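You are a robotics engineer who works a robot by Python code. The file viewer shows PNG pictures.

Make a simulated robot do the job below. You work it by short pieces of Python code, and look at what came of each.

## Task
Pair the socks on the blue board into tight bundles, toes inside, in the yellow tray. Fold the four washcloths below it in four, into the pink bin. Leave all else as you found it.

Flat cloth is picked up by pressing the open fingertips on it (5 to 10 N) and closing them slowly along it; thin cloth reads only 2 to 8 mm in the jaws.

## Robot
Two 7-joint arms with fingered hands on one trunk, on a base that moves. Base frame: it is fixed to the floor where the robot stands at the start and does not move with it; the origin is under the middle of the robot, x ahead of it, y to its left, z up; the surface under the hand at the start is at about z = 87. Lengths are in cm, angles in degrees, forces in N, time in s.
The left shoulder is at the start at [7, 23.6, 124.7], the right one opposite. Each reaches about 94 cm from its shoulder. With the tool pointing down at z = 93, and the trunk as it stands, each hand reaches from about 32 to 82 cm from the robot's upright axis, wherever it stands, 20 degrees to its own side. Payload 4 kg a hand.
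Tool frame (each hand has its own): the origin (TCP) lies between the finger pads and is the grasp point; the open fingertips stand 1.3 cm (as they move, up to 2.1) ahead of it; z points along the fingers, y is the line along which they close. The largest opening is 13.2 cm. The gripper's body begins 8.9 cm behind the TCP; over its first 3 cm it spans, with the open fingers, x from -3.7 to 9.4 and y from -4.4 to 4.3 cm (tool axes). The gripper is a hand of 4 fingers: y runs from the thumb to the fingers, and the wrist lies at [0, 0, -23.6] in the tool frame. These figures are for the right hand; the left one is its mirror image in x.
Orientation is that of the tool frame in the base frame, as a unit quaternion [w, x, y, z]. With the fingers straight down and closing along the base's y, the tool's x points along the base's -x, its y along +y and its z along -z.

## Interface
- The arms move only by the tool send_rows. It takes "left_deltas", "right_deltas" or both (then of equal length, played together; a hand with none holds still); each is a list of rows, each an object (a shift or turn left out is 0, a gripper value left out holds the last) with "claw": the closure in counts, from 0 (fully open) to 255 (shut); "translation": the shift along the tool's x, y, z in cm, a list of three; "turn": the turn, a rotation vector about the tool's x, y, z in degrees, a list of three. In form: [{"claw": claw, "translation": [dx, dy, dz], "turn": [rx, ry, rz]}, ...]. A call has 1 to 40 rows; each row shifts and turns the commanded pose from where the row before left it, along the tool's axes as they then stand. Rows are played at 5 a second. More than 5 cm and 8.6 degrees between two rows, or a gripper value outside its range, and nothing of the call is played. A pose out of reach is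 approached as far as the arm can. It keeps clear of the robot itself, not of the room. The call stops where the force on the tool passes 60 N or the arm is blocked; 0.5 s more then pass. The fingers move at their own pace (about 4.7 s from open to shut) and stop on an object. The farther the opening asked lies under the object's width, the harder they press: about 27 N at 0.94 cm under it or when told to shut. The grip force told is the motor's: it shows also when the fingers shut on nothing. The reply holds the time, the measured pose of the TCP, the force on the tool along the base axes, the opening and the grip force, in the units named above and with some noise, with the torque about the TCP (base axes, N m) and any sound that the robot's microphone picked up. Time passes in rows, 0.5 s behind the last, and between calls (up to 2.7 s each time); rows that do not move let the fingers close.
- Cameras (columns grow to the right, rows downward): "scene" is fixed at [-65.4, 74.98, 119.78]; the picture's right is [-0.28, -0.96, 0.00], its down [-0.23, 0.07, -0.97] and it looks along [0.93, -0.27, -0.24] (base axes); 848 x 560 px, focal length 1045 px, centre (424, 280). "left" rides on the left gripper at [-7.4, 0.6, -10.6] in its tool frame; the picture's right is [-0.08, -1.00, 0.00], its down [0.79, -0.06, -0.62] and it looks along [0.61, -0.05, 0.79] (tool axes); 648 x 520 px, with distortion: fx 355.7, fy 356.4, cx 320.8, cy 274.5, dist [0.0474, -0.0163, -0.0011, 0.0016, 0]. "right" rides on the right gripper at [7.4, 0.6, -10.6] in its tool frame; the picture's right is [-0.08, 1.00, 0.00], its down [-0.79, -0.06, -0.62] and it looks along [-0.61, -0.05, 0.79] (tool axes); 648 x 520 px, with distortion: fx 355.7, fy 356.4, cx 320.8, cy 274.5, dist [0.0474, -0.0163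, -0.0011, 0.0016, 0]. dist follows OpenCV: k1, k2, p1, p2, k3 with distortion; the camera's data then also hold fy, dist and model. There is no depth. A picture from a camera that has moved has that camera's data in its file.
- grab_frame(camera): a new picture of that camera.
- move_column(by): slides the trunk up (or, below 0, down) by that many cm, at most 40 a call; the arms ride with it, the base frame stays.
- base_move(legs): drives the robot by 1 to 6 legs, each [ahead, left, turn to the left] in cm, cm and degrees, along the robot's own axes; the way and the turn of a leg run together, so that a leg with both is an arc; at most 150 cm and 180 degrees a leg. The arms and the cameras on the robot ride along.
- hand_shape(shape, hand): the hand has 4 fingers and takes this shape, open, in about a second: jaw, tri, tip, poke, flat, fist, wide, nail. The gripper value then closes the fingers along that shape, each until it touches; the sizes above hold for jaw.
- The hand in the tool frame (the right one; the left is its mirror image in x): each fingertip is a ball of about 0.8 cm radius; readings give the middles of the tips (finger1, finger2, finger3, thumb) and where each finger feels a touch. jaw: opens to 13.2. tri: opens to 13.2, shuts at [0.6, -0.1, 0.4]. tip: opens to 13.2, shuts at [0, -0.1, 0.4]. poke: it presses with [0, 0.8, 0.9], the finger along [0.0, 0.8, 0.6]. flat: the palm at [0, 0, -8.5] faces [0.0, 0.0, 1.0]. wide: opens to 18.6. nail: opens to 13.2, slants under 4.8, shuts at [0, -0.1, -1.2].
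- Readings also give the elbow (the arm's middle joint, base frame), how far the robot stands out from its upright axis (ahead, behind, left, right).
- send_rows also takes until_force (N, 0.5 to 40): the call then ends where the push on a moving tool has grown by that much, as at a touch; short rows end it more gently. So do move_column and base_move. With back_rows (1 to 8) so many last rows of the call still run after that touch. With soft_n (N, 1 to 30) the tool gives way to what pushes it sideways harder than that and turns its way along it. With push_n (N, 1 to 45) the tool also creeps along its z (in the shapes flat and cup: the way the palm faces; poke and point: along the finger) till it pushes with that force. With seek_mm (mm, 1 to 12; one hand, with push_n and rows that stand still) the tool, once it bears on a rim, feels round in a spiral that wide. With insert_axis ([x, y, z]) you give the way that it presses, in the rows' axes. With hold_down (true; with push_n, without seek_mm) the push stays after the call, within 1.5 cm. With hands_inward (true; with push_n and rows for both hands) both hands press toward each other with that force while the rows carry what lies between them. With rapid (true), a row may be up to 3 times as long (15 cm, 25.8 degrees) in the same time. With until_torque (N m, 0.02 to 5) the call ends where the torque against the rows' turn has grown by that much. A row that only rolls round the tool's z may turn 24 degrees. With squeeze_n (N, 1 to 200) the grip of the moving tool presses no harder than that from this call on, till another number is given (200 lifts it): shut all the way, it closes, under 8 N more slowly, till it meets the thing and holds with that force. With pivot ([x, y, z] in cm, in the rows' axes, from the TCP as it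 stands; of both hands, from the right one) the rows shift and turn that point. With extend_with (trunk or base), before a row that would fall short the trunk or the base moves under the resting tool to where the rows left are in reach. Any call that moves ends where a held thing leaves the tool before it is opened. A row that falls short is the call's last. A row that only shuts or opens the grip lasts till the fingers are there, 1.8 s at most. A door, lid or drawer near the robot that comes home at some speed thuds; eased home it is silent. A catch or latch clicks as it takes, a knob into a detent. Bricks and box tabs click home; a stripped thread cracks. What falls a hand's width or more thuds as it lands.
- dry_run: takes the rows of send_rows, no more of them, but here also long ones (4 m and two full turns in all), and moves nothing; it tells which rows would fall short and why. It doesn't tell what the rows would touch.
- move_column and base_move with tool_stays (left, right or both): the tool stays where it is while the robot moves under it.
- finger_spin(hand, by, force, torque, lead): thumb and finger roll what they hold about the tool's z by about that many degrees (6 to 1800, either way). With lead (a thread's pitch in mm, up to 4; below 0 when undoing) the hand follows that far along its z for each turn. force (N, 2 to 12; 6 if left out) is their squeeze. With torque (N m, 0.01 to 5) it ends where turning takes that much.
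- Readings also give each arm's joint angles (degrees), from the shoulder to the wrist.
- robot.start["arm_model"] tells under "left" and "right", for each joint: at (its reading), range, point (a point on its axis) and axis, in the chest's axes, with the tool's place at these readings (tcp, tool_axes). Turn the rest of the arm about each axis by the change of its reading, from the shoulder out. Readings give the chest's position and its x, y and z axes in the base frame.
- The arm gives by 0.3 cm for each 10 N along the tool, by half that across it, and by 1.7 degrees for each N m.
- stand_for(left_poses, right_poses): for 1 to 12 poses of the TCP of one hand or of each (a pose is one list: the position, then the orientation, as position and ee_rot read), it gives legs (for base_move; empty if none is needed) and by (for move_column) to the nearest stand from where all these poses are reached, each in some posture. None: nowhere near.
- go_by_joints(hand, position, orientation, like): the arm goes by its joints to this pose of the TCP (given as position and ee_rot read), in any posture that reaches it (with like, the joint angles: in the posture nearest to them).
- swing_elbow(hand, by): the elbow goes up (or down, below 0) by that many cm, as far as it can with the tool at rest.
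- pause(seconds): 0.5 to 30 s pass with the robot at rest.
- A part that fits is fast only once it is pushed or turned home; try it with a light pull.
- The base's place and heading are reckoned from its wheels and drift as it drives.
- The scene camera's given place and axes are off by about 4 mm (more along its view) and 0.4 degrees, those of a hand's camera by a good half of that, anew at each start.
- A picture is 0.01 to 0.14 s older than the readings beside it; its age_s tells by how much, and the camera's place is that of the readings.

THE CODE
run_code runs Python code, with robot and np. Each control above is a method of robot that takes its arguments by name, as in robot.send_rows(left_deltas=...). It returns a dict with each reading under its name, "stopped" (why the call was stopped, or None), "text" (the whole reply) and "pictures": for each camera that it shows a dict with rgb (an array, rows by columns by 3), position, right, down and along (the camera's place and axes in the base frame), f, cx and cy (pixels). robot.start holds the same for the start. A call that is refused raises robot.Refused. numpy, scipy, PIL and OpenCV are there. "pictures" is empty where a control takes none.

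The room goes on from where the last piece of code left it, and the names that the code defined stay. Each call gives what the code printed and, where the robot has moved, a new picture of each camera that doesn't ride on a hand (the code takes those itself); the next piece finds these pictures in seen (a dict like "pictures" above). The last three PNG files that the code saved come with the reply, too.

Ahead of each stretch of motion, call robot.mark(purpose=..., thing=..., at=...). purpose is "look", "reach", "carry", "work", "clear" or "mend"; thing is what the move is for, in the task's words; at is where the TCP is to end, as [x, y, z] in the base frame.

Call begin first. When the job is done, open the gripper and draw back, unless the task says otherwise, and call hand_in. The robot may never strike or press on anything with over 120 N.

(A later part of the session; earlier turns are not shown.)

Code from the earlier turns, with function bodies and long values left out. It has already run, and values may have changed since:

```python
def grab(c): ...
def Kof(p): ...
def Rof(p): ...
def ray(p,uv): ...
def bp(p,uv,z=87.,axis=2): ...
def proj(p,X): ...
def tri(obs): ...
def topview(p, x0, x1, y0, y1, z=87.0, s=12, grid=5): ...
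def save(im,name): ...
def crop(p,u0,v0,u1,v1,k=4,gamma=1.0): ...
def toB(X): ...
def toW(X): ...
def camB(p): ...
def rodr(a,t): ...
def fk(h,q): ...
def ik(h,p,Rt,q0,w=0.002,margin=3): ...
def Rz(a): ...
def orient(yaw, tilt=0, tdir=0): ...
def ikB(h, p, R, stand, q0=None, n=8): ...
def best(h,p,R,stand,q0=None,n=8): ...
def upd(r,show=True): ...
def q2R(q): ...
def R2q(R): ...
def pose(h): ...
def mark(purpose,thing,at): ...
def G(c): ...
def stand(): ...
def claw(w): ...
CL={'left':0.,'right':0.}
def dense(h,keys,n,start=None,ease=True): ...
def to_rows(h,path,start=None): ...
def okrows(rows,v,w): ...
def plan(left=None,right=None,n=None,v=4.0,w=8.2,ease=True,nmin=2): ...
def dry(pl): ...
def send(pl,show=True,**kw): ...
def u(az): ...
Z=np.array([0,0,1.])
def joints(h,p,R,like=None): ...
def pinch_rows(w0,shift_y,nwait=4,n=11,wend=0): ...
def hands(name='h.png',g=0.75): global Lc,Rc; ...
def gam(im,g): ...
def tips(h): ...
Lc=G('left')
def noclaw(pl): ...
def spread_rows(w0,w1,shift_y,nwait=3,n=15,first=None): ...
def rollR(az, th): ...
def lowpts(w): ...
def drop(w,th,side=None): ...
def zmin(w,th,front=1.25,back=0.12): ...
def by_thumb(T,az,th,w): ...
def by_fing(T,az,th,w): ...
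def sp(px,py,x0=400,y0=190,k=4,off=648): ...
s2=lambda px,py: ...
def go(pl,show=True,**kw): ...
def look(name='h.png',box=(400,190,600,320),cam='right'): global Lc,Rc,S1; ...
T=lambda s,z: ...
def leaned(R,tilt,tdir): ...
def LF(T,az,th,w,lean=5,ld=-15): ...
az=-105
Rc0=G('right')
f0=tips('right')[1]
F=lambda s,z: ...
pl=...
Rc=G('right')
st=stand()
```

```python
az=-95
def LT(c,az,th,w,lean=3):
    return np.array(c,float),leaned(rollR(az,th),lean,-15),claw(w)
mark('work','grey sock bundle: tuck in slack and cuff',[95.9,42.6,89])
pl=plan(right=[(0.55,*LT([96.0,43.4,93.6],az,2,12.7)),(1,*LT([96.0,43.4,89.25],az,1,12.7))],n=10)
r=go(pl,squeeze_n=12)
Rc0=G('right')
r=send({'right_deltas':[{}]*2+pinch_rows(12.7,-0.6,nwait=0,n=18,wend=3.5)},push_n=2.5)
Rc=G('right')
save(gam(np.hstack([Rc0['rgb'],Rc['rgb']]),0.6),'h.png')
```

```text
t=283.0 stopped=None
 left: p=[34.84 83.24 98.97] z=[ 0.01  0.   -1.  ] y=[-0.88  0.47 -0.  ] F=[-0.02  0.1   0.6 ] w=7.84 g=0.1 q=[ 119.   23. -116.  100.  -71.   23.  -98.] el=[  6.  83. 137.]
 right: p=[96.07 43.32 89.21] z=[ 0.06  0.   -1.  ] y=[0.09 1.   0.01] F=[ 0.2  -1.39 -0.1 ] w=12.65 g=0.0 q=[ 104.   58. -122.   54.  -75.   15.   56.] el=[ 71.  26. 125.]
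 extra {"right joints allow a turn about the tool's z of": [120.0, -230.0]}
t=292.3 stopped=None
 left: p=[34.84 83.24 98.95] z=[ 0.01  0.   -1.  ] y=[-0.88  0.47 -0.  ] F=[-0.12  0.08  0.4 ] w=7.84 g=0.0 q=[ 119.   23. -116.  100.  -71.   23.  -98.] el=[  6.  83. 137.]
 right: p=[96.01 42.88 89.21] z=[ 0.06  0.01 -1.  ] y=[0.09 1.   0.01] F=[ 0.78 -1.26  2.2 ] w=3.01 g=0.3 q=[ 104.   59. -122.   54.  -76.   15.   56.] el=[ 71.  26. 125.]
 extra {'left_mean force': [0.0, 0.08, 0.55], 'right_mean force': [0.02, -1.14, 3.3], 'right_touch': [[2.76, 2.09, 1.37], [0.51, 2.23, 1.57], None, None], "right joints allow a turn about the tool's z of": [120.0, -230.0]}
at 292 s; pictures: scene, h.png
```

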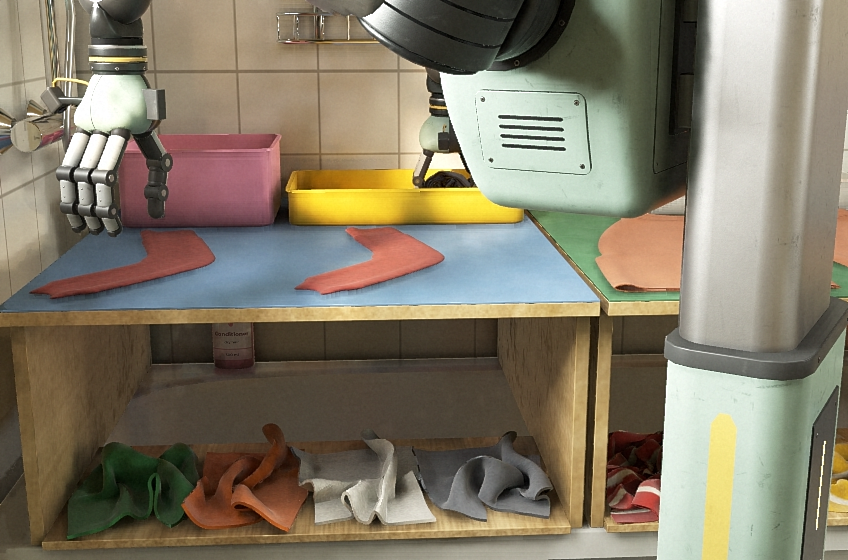

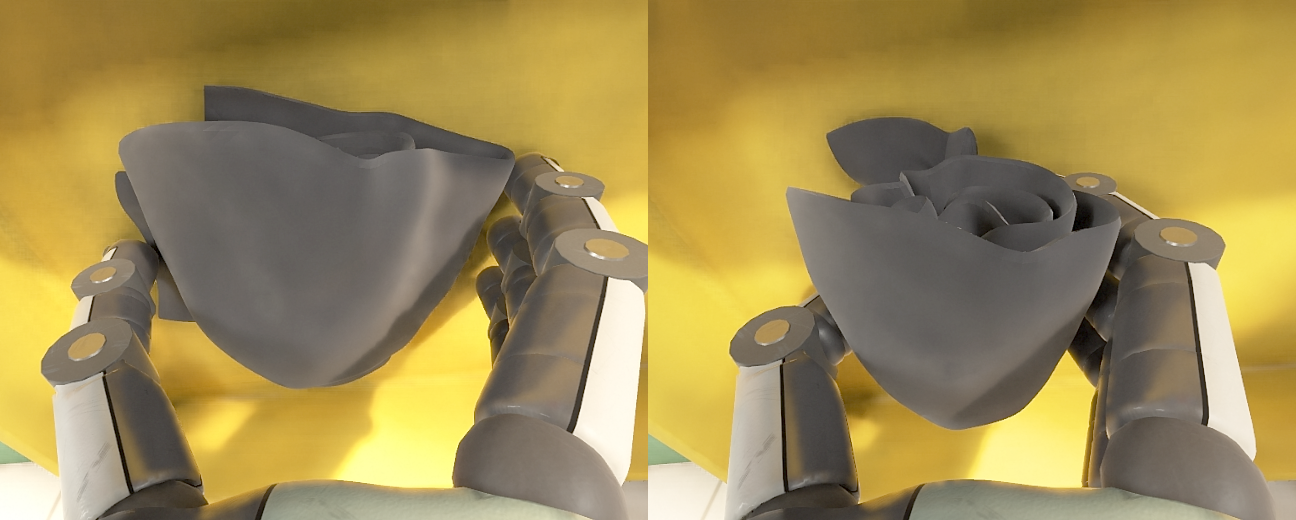

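```python
p0,R0=pose('right')
mark('clear','grey sock bundle',[95.7,43,99])
pl=plan(right=[(0.1,p0+0.5*Z,None,claw(3.3)),(0.62,p0+0.7*Z,None,claw(9.5)),(1,p0+[-0.6,0.2,9],leaned(rollR(az,4),5,-15),claw(10.5))],n=21,ease=False)
r=go(pl,squeeze_n=12)
Rc=G('right')
save(np.hstack([gam(Rc['rgb'],0.6),gam(topview(Rc,84,110,29,56,88,s=20),0.7),gam(topview(Rc,84,110,29,56,91.5,s=20),0.7)]),'s.png')
```

```text
t=300.0 stopped=None
 left: p=[34.87 83.27 98.95] z=[ 0.01  0.   -1.  ] y=[-0.88  0.47 -0.  ] F=[0.1  0.02 0.6 ] w=7.84 g=0.1 q=[ 119.   23. -116.  100.  -71.   24.  -98.] el=[  6.  83. 137.]
 right: p=[95.44 43.08 98.1 ] z=[ 0.09  0.04 -1.  ] y=[0.09 1.   0.05] F=[ 0.27 -1.27 -0.3 ] w=10.38 g=0.1 q=[ 118.   61. -123.   60.  -84.   13.   56.] el=[ 71.  23. 129.]
 extra {"right joints allow a turn about the tool's z of": [110.0, -230.0]}
at 300 s; pictures: scene, s.png
```

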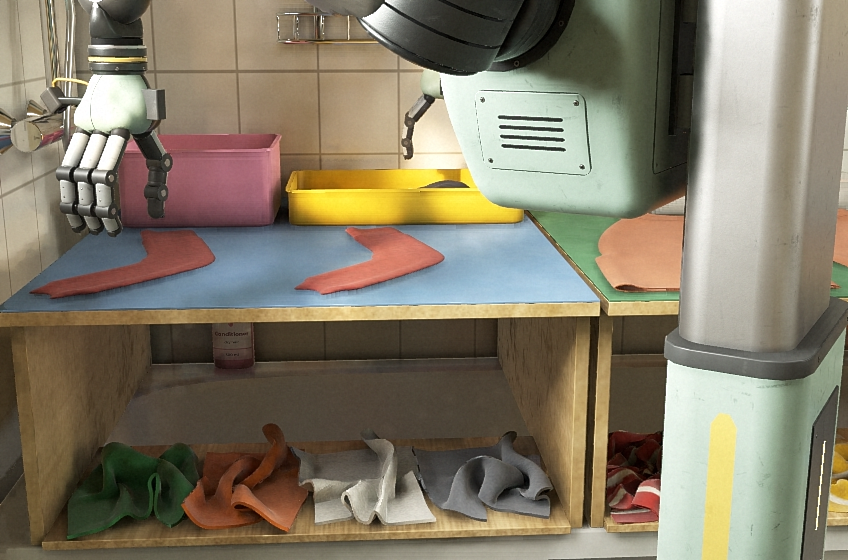

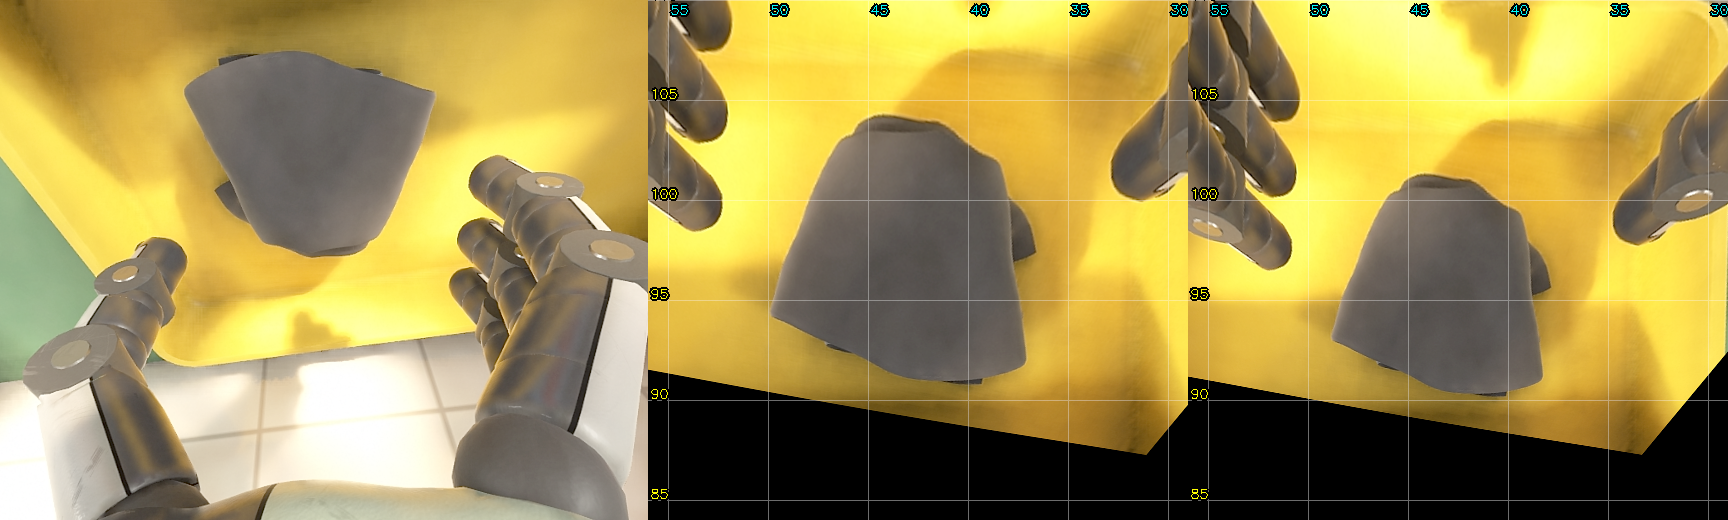

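```python
RL=orient(137)
RRr=leaned(orient(193.5,9,103.5),4,193.5)   # leans so that the thumb also meets the board
print(RRr[:,1])
gL=np.array([49.7,92.8,0]);gR=np.array([75.3,86.4,0])
mark('reach','far red sock (toe and cuff)',gR+93*Z)
pl=plan(left=[(0.6,[44,90,98],orient(142),claw(8.6)),(1,gL+94*Z,RL,claw(9))],
        right=[(0.3,[88,50,102],orient(105,8,20),claw(9)),(0.7,[77,73,100],orient(165,10,70),claw(6.5)),(1,gR+93.5*Z,RRr,claw(5))],v=4,w=8)
r=go(pl)
hands()
save(gam(np.hstack([topview(Lc,38,88,70,104,87.8,s=16),topview(Rc,38,88,70,104,87.8,s=16)]),0.8),'top.png')
```

```text
[-0.97 -0.23  0.07]
NOT SENT: right hand would fall short: row 23, 24, 25 (row 23: joint 3 at its end (1 is at the shoulder); short by 1.5 cm and 3.0 degrees; another posture of the arm reaches the last pose; with extend_with the robot looks for a place from which the rows are in reach)
left fingertips at the last pose, as now bent (base frame): [[67.1, 85.5, 93.5], [65.2, 84.2, 93.5], [63.4, 82.8, 93.5], [70.9, 76.2, 93.6]]
right fingertips at the last pose, as now bent (base frame): [[85.5, 66.3, 93.0], [85.6, 68.6, 93.4], [85.4, 70.9, 93.8], [97.7, 68.9, 92.7]]
Traceback (most recent call last):
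  File "code69", line 9, in <module>
    r=go(pl)
  File "code44", line 5, in go
    print('NOT SENT:',d['text']); raise SystemExit
                                  ^^^^^^^^^^^^^^^^
SystemExit
at 300 s; pictures: scene
```

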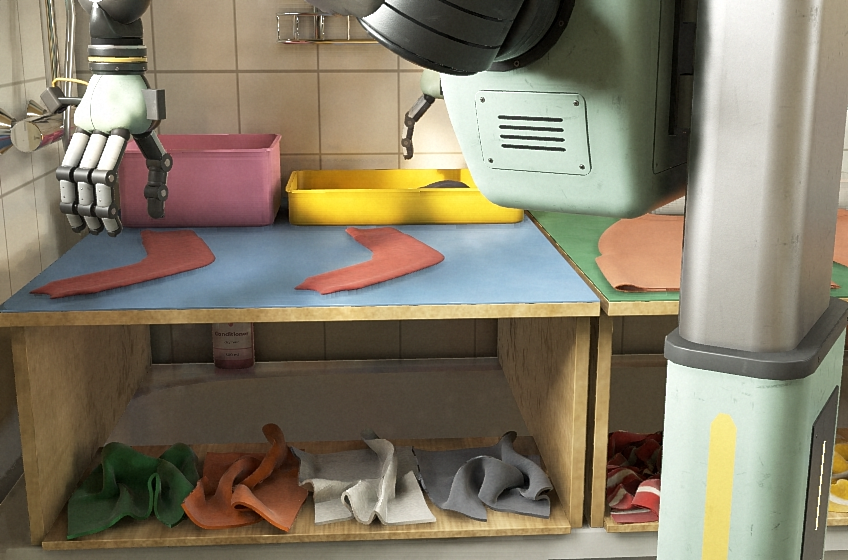

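```python
def test(pl):
    t=robot.dry_run(**pl)['text']; return 'every row is in reach' in t, t.split('\n')[0][:170]
for U,t1,t2 in[(75.3,13,2),(75.3,16,2),(74,12,2),(74,14,3),(73,10,2),(73,12,2),(72,9,2)]:
    g=np.array([U,86.4-(75.3-U)*0.24,0]);R=leaned(orient(193.5,t1,103.5),t2,193.5)
    pl=plan(right=[(0.3,[88,50,102],orient(105,8,20),claw(9)),(0.62,[77,73,100],orient(165,12,80),claw(6.5)),(0.88,g+93.5*Z,R,claw(5)),(1,g+88.8*Z,R,claw(5))],v=4,w=8)
    print(U,t1,t2,test(pl))
```

```text
75.3 13 2 (False, 'right hand would fall short: row 25 (row 25: joint 3 at its end (1 is at the shoulder); short by 1.2 cm and 3.0 degrees; another posture of the arm reaches the last pose;')
75.3 16 2 (True, 'every row is in reach')
74 12 2 (False, 'right hand would fall short: row 26 (row 26: joint 3 at its end (1 is at the shoulder); short by 0.7 cm and 1.0 degrees; another posture of the arm reaches the last pose;')
74 14 3 (True, 'every row is in reach')
73 10 2 (False, 'right hand would fall short: row 25 (row 25: joint 3 at its end (1 is at the shoulder); short by 0.3 cm and 1.0 degrees; another posture of the arm reaches the last pose;')
73 12 2 (True, 'every row is in reach')
72 9 2 (True, 'every row is in reach')
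at 300 s; pictures: scene
```

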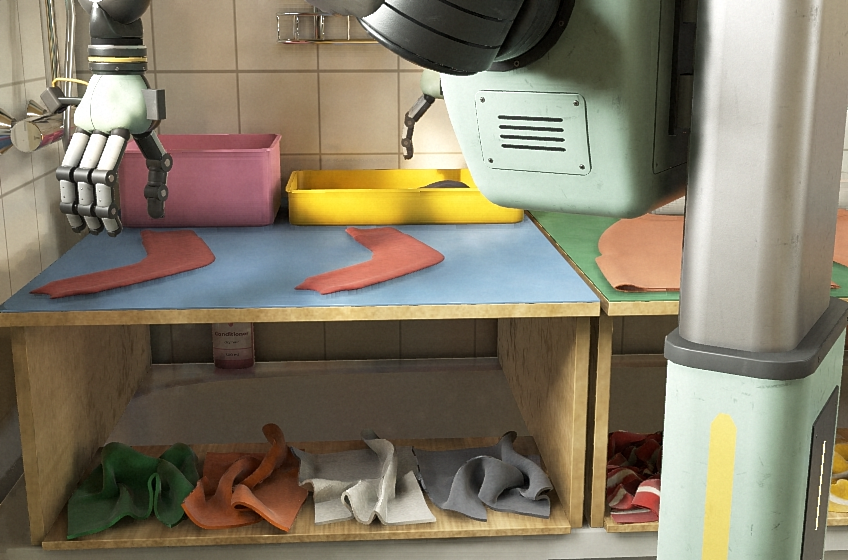

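```python
mark('reach','far red sock (toe and cuff)',[76,86.5,93])
r=upd(robot.hand_shape(shape='tip',hand='right'),show=False);CL['right']=0.
print(r['right_fingertips'])
RRr=leaned(orient(193.5,19,103.5),1.5,193.5)
gR=np.array([76.2,86.6,0])
pl=plan(left=[(0.6,[44,90,98],orient(142),claw(8.6)),(1,gL+94*Z,RL,claw(9))],
        right=[(0.3,[88,50,103],orient(105,8,20),claw(10.6)),(0.7,[77,73,101],orient(165,14,80),claw(7.2)),(1,gR+93.5*Z,RRr,claw(4.8))],v=4,w=8)
r=go(pl);print(r['right_fingertips'])
hands()
save(gam(np.hstack([topview(Lc,38,88,70,104,87.8,s=16),topview(Rc,38,88,70,104,87.8,s=16)]),0.8),'top.png')
```

```text
[[2.3, 10.11, -1.06], [0.0, 7.4, 0.56], [-2.26, 9.97, -1.0], [0.02, -7.46, 0.36]]
t=307.3 stopped=None
 left: p=[49.66 92.73 94.  ] z=[ 0.  0. -1.] y=[-0.73  0.69 -0.  ] F=[-0.06  0.29  0.8 ] w=8.83 g=0.1 q=[ 105.  -12. -141.   38.  -64.   50. -134.] el=[ 24.  75. 128.]
 right: p=[76.07 86.52 93.46] z=[-0.1   0.31 -0.94] y=[-0.97 -0.24  0.02] F=[-0.03 -0.82  1.  ] w=4.8 g=0.1 q=[  99.    9. -136.   28.  -48.   50.   -8.] el=[ 59.  52. 125.]
 extra {"left joints allow a turn about the tool's z of": [50.0, -320.0], "right joints allow a turn about the tool's z of": [180.0, -180.0]}
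[[2.3, 10.34, -1.22], [-0.01, 3.11, 0.56], [-2.26, 9.97, -1.0], [0.04, -3.44, 0.32]]
at 307 s; pictures: scene, h.png, top.png
```

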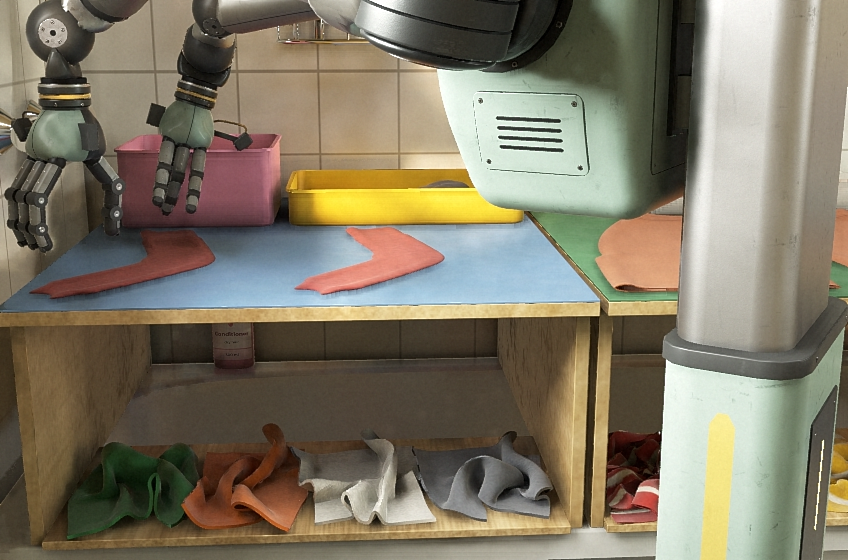

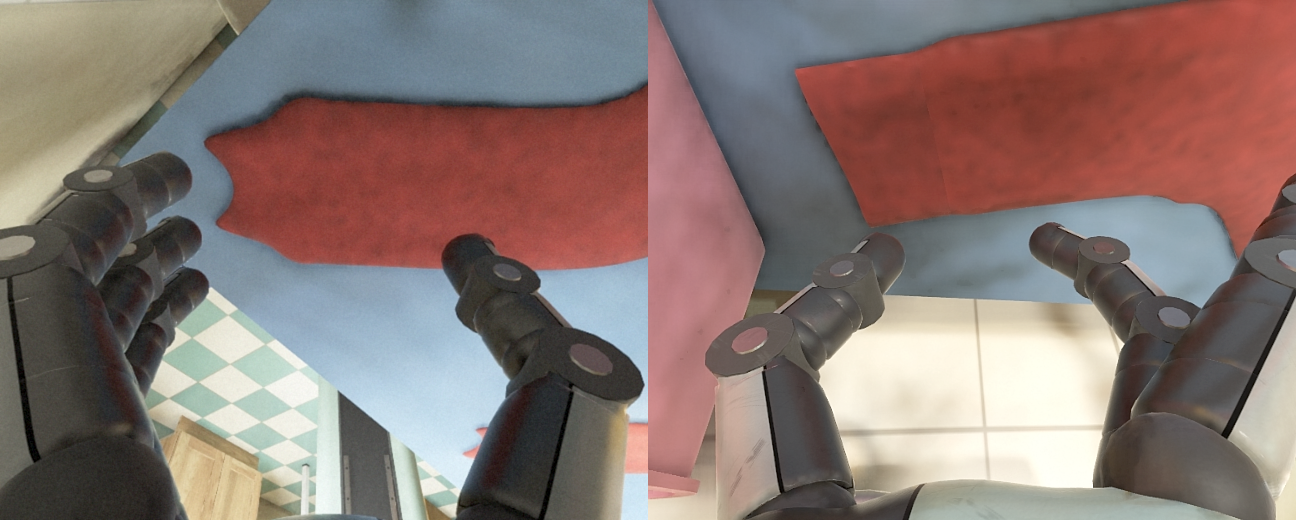

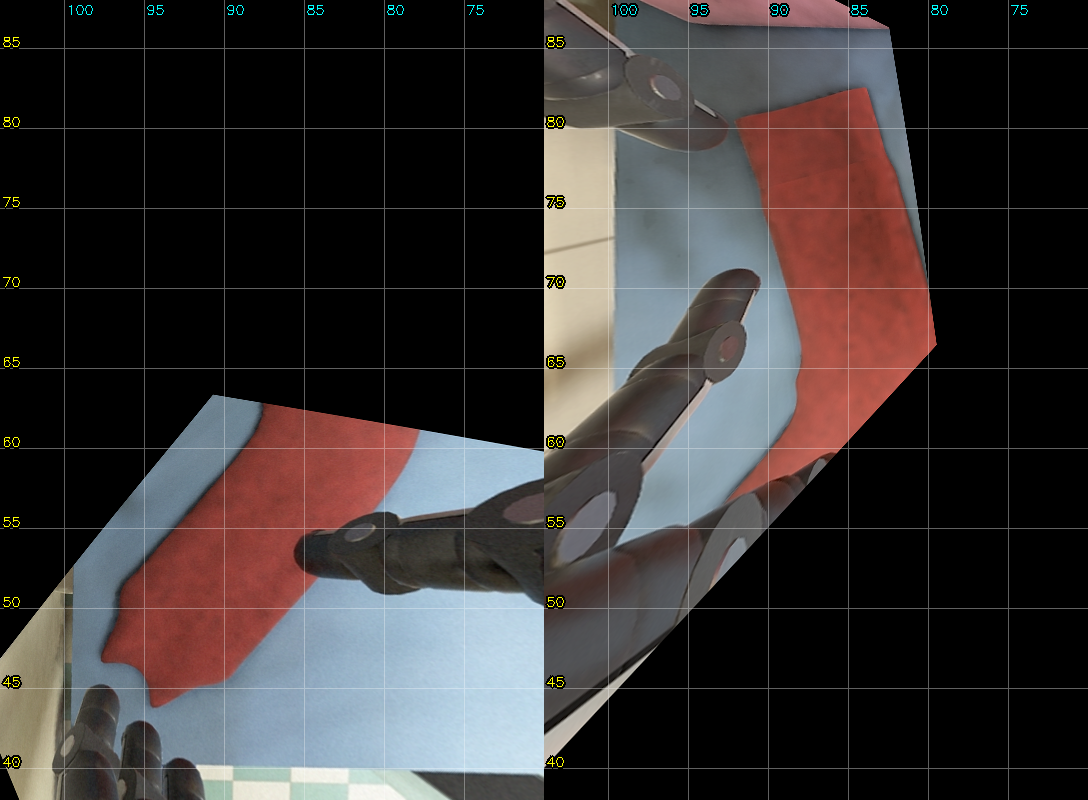

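```python
gL=np.array([50.65,91.4,0]);gR=np.array([76.2,86.3,0])
pl=plan(left=[(1,gL+88.85*Z,RL,claw(8.8))],right=[(1,gR+88.9*Z,RRr,claw(4.8))],n=7)
r=go(pl,show=False)
r=send({'left_deltas':[{}]*3,'right_deltas':[{}]*3},push_n=5)
mark('work','far red sock: pinch it up',gL+89*Z)
r=send({'left_deltas':pinch_rows(8.8,-4.0,nwait=0,n=20),'right_deltas':pinch_rows(4.8,2.2,nwait=0,n=20)},push_n=5,squeeze_n=8)
hands()
```

```text
t=309.8 stopped=None
 left: p=[50.64 91.43 88.57] z=[ 0. -0. -1.] y=[-0.73  0.69 -0.  ] F=[-0.81  0.44  4.1 ] w=8.87 g=0.1 q=[  99.  -13. -141.   36.  -60.   47. -130.] el=[ 25.  74. 125.]
 right: p=[76.19 86.38 89.16] z=[-0.09  0.31 -0.95] y=[-0.97 -0.23  0.02] F=[ 0.02 -1.53  4.5 ] w=4.68 g=0.0 q=[  94.    9. -136.   26.  -45.   48.   -7.] el=[ 59.  52. 122.]
 extra {'left_mean force': [0.12, 0.13, 1.47], 'right_mean force': [-0.43, -1.59, 5.61], 'right_touch': [None, None, None, [0.58, -3.71, 1.37]], "left joints allow a turn about the tool's z of": [50.0, -310.0], "right joints allow a turn about the tool's z of": [180.0, -180.0]}
t=314.2 stopped=None
 left: p=[53.31 88.74 88.41] z=[-0.  0. -1.] y=[-0.74  0.68  0.  ] F=[-1.01  0.91  6.1 ] w=1.15 g=8.3 q=[  98.  -19. -146.   30.  -59.   52. -126.] el=[ 27.  71. 124.]
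 right: p=[74.06 85.84 88.96] z=[-0.1   0.31 -0.95] y=[-0.97 -0.23  0.02] F=[ 1.11 -0.89  5.  ] w=0.99 g=7.8 q=[  96.   13. -128.   37.  -48.   39.   -7.] el=[ 61.  50. 124.]
 extra {'left hand out of reach, approached as far as the arm can': 'row 19 (row 19: joint 3 at its end (1 is at the shoulder); short by 0.1 cm and 0.0 degrees)', 'right_touch': [None, None, None, [0.52, -1.33, 1.28]], "left joints allow a turn about the tool's z of": [0.0, -10.0], "right joints allow a turn about the tool's z of": [190.0, -180.0]}
at 315 s; pictures: scene, h.png
```

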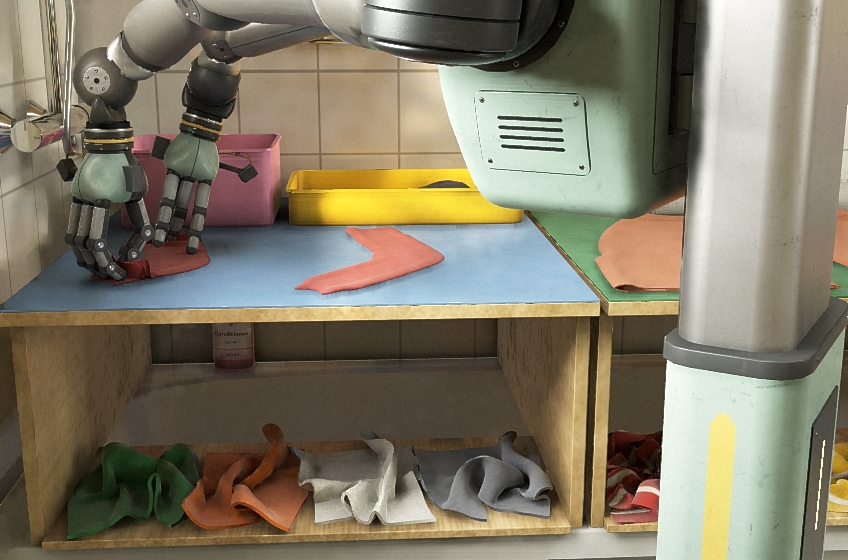

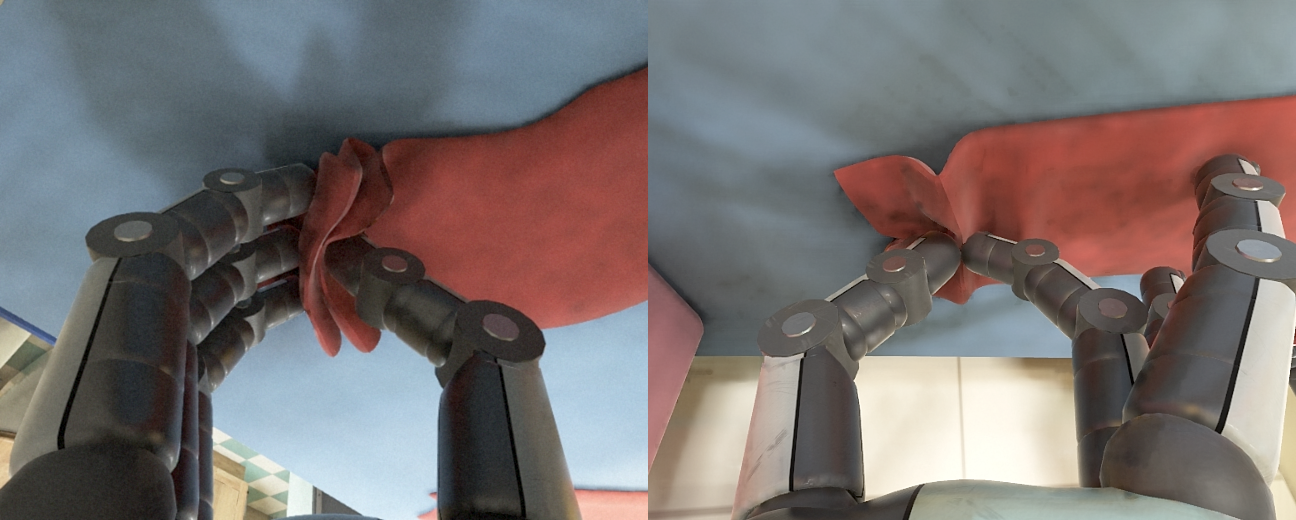

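```python
pL,RL0=pose('left');pR,RR0=pose('right');gL=pL*[1,1,0];gR=pR*[1,1,0]
mark('carry','red sock onto its mate',gL+[0,-33,98])
CL['left']=CL['right']=255.
pl=plan(left=[(0.5,gL+[-0.3,0,92],orient(137,4,-10),255),(1,gL+[-0.3,-3,97],orient(137,9,-20),255)],right=[(0.5,gR+[0,0,92.3],None,255),(1,gR+[0,-3,97],None,255)],v=1.8)
for k in pl: pl[k]=[{'claw':255}]*3+pl[k]
r=go(pl)
hands()
```

```text
t=318.1 stopped=None
 left: p=[53.09 85.77 96.73] z=[ 0.14 -0.06 -0.99] y=[-0.72  0.68 -0.14] F=[-0.14  0.17  0.7 ] w=0.78 g=7.9 q=[ 108.   -2. -118.   55.  -66.   33. -126.] el=[ 20.  77. 131.]
 right: p=[74.15 82.9  96.66] z=[-0.1   0.31 -0.95] y=[-0.97 -0.23  0.03] F=[ 0.04 -1.12  0.4 ] w=0.47 g=3.7 q=[ 107.   21. -125.   52.  -56.   35.   -8.] el=[ 63.  46. 130.]
 extra {"left joints allow a turn about the tool's z of": [70.0, -310.0], "right joints allow a turn about the tool's z of": [220.0, -180.0]}
at 318 s; pictures: scene, h.png
```

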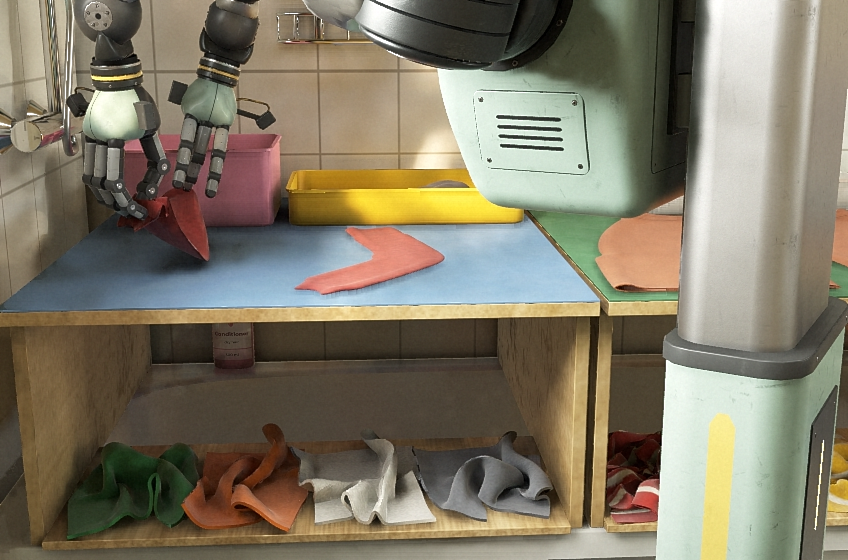

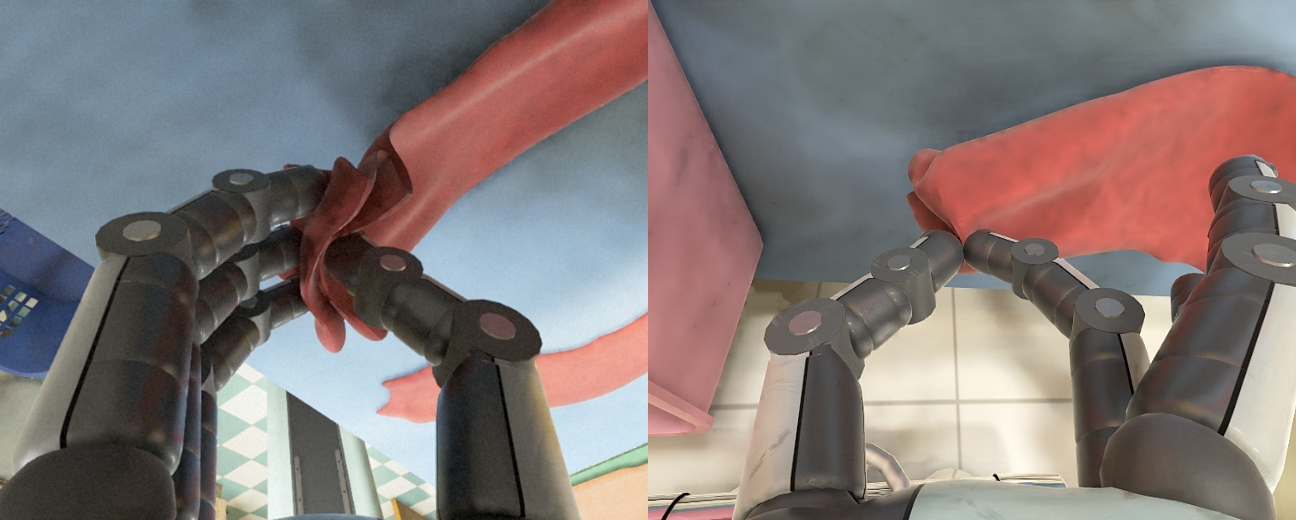

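```python
pl=noclaw(plan(left=[(0.3,[53,78,99.6],orient(137,12,-25),None),(0.8,[52.6,58,99.6],orient(137,16,-35),None),(1,[52.4,52.4,97.6],orient(137,16,-35),None)],
   right=[(0.3,[74,75.3,99.6],None,None),(0.8,[73.8,55.3,99.6],orient(193.5,8,103.5),None),(1,[73.7,49.7,97.6],orient(193.5,5,103.5),None)],v=3))
r=go(pl)
hands()
S1=G('scene')
save(gam(np.hstack([topview(Lc,38,88,38,72,87.8,s=16),topview(Rc,38,88,38,72,87.8,s=16)]),0.8),'top.png')
```

```text
t=323.0 stopped=None
 left: p=[52.5  52.45 97.59] z=[ 0.23 -0.16 -0.96] y=[-0.7   0.66 -0.27] F=[ 0.43 -0.11  0.7 ] w=0.78 g=7.9 q=[106.  -7. -94.  97. -66.  10. -80.] el=[ 23.  75. 131.]
 right: p=[73.73 49.6  97.67] z=[-0.02  0.08 -1.  ] y=[-0.97 -0.24  0.  ] F=[-0.08 -1.04 -0.2 ] w=0.47 g=4.0 q=[ 132.   66. -130.  109.  -79.   15.  -10.] el=[ 69.  19. 131.]
 extra {"left joints allow a turn about the tool's z of": [110.0, -250.0], "right joints allow a turn about the tool's z of": [180.0, -160.0]}
at 323 s; pictures: scene, h.png, top.png
```

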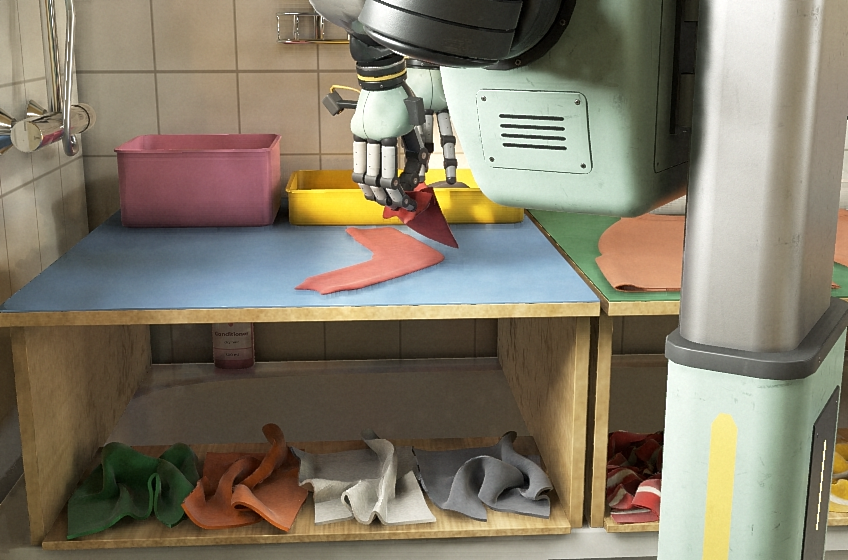

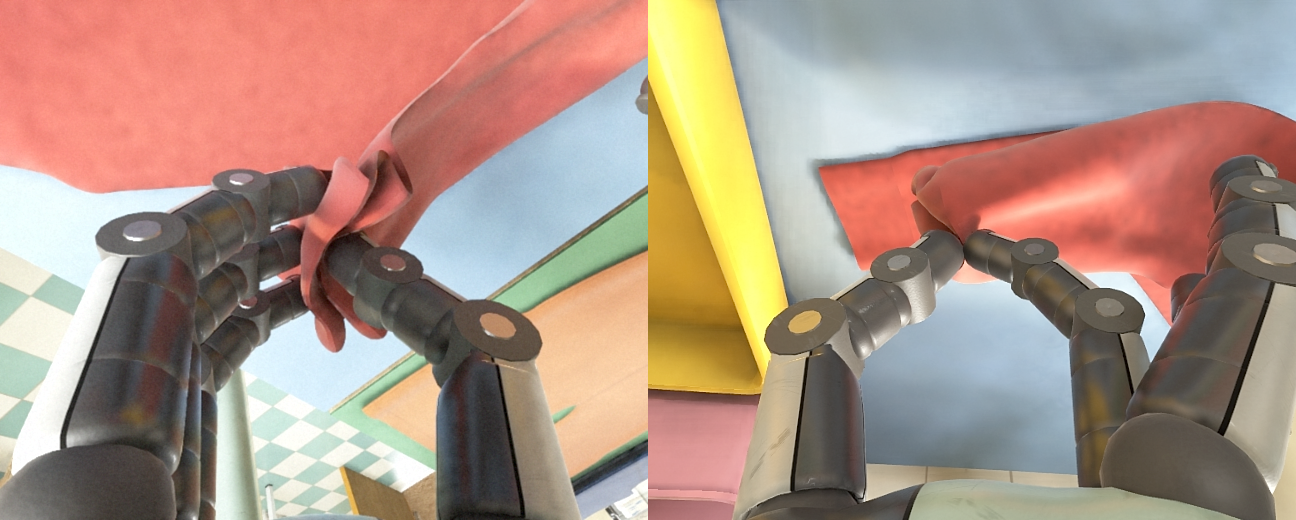

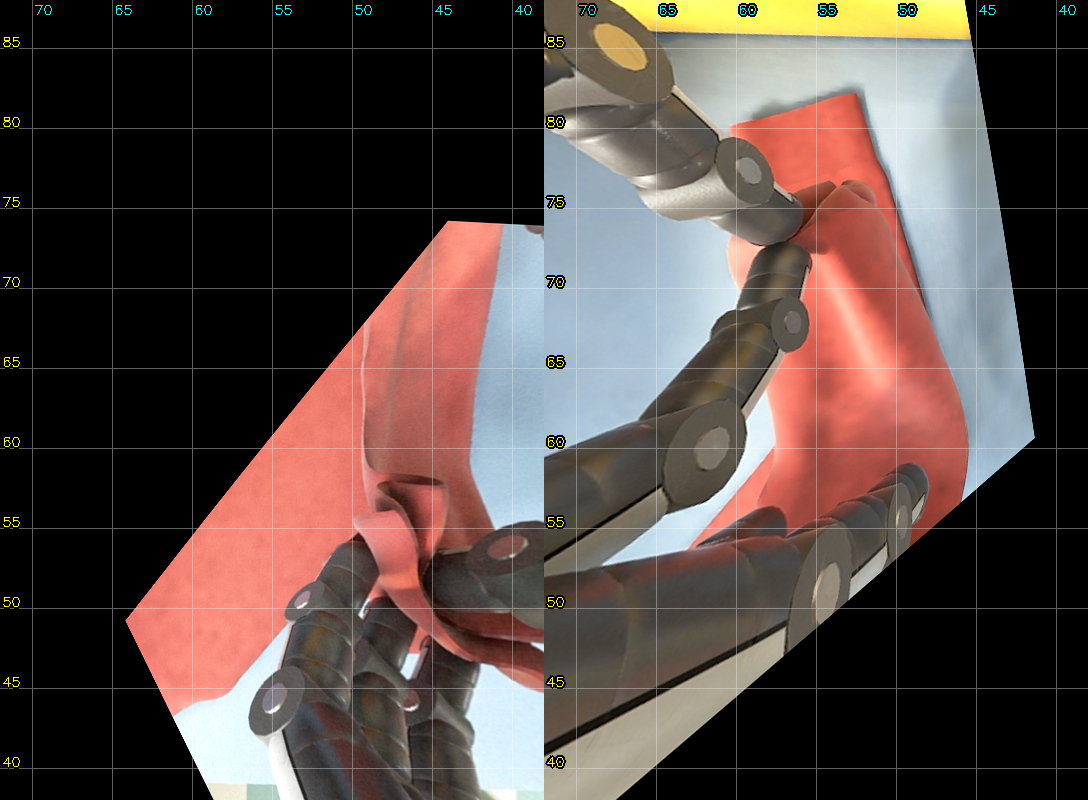

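```python
tL=np.array([52.3,56.7,0]);tR=np.array([73.7,54.3,0])
pl=noclaw(plan(left=[(0.35,[52.4,53.6,95.2],orient(137,13,-35),None),(0.72,[52.4,55.7,92.2],orient(137,8,-40),None),(1,tL+89.7*Z,orient(137,5,-43),None)],
               right=[(0.35,[75.6,51.3,95.4],None,None),(0.72,[75.2,53.6,92.4],None,None),(1,tR+90*Z,orient(193.5),None)],v=1.4))
r=go(pl)
hands('h0.png')
mark('clear','red socks',[50,60,98])
pl=plan(left=[(0.45,tL+0.9*u(137)+89.8*Z,None,claw(3.6)),(0.65,tL+0.8*u(137)+92*Z,None,claw(4.8)),(1,[48,64,99],orient(137,5,-30),claw(6))],
        right=[(0.45,tR+1.0*u(13)+90*Z,None,claw(3.2)),(0.65,tR+1.2*u(13)+92.5*Z,None,claw(4.5)),(1,[72,54,99],orient(185),claw(6))],n=15,ease=False)
r=go(pl,squeeze_n=12)
hands()
save(gam(np.hstack([topview(Lc,38,88,38,72,88,s=16),topview(Rc,38,88,38,72,88,s=16)]),0.8),'top.png')
```

```text
t=325.8 stopped=None
 left: p=[52.32 56.81 89.8 ] z=[ 0.07 -0.05 -1.  ] y=[-0.73  0.68 -0.09] F=[ 0.34 -0.13  1.1 ] w=0.78 g=8.5 q=[ 102.  -14. -105.   85.  -68.   13.  -87.] el=[ 26.  72. 128.]
 right: p=[73.79 54.46 90.01] z=[-0.  0. -1.] y=[-0.97 -0.24  0.  ] F=[ 0.36 -1.66 -0.1 ] w=0.47 g=3.4 q=[ 116.   55. -128.  100.  -71.   12.   -6.] el=[ 70.  27. 130.]
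 extra {"left joints allow a turn about the tool's z of": [90.0, -260.0], "right joints allow a turn about the tool's z of": [180.0, -170.0]}
t=329.6 stopped=None
 left: p=[47.96 64.04 98.99] z=[ 0.07 -0.05 -1.  ] y=[-0.73  0.68 -0.08] F=[-0.02  0.1   0.7 ] w=5.92 g=0.0 q=[ 115.   -1. -103.   95.  -69.   22.  -89.] el=[ 19.  76. 136.]
 right: p=[71.89 54.06 99.03] z=[ 0.01 -0.   -1.  ] y=[-1.   -0.08 -0.01] F=[ 0.17 -0.78 -0.2 ] w=5.86 g=0.0 q=[ 129.   54. -128.  105.  -79.   19.    6.] el=[ 69.  25. 134.]
 extra {"left joints allow a turn about the tool's z of": [100.0, -260.0], "right joints allow a turn about the tool's z of": [160.0, -180.0]}
at 330 s; pictures: scene, h0.png, h.png, top.png
```

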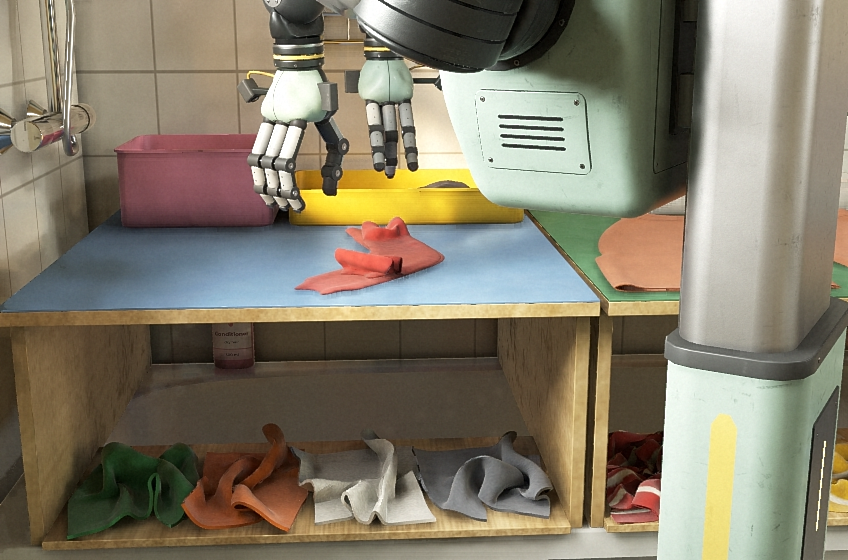

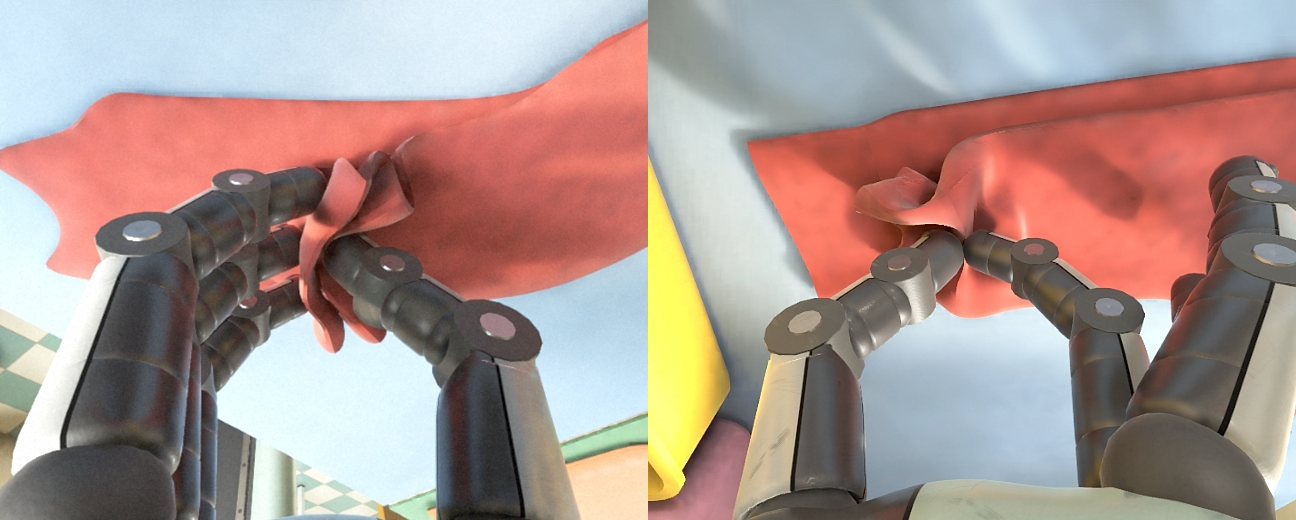

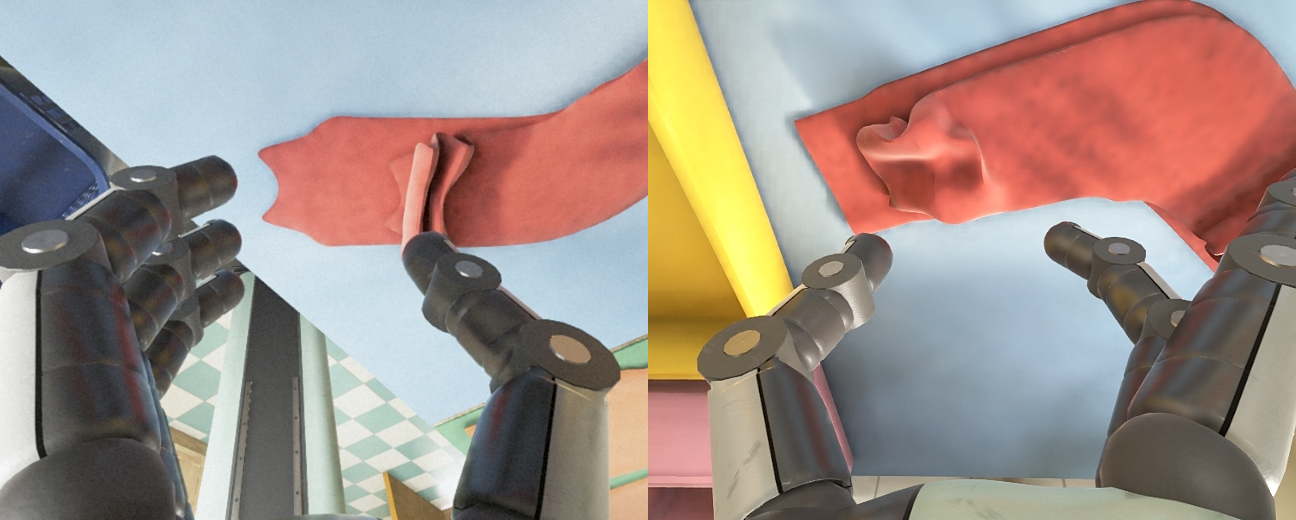

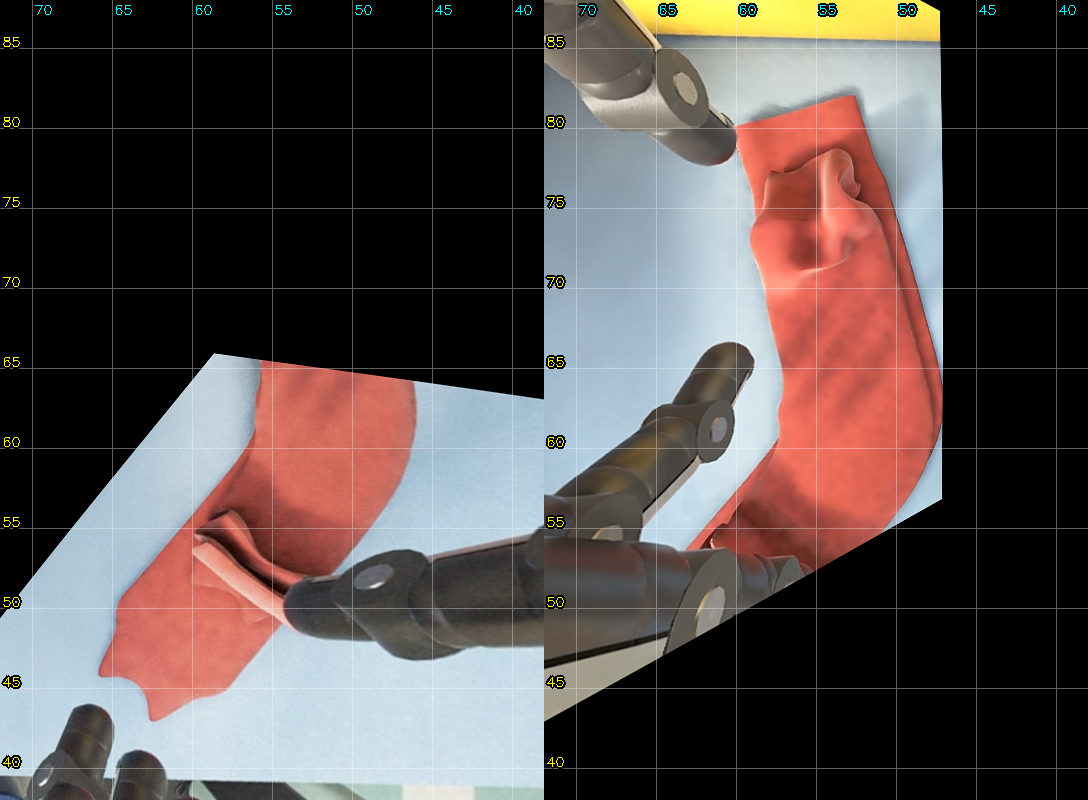

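```python
mark('reach','toe of the red pair',[47.3,62,93])
r=upd(robot.hand_shape(shape='jaw',hand='right'),show=False);CL['right']=0.
pl=plan(left=[(0.5,[42,77,103],orient(142,8,20),claw(6)),(1,[30,88,103],orient(150,10,50),claw(6))],
        right=[(0.55,[58,57,99.5],orient(160),claw(8)),(1,[47.0,62.0,93.5],orient(137),claw(3.9))],v=3,nmin=19)
r=go(pl)
look(box=(270,190,470,320))
save(gam(topview(Rc,38,68,44,72,87.8,s=22),0.8),'top.png')
```

```text
t=335.5 stopped=None
 left: p=[ 30.13  88.13 102.97] z=[ 0.11  0.13 -0.98] y=[-0.86  0.51 -0.03] F=[-0.14  0.17  0.6 ] w=5.95 g=0.1 q=[ 125.   35. -116.  109.  -72.   16. -104.] el=[ -2.  83. 138.]
 right: p=[46.96 62.03 93.58] z=[-0.  0. -1.] y=[-0.73  0.68  0.  ] F=[-0.14 -1.26 -0.3 ] w=3.97 g=0.1 q=[ 117.   28. -116.  123.  -66.   13.  100.] el=[ 64.  42. 135.]
 extra {"left joints allow a turn about the tool's z of": [70.0, -270.0], "right joints allow a turn about the tool's z of": [70.0, -280.0]}
at 335 s; pictures: scene, h.png, top.png
```

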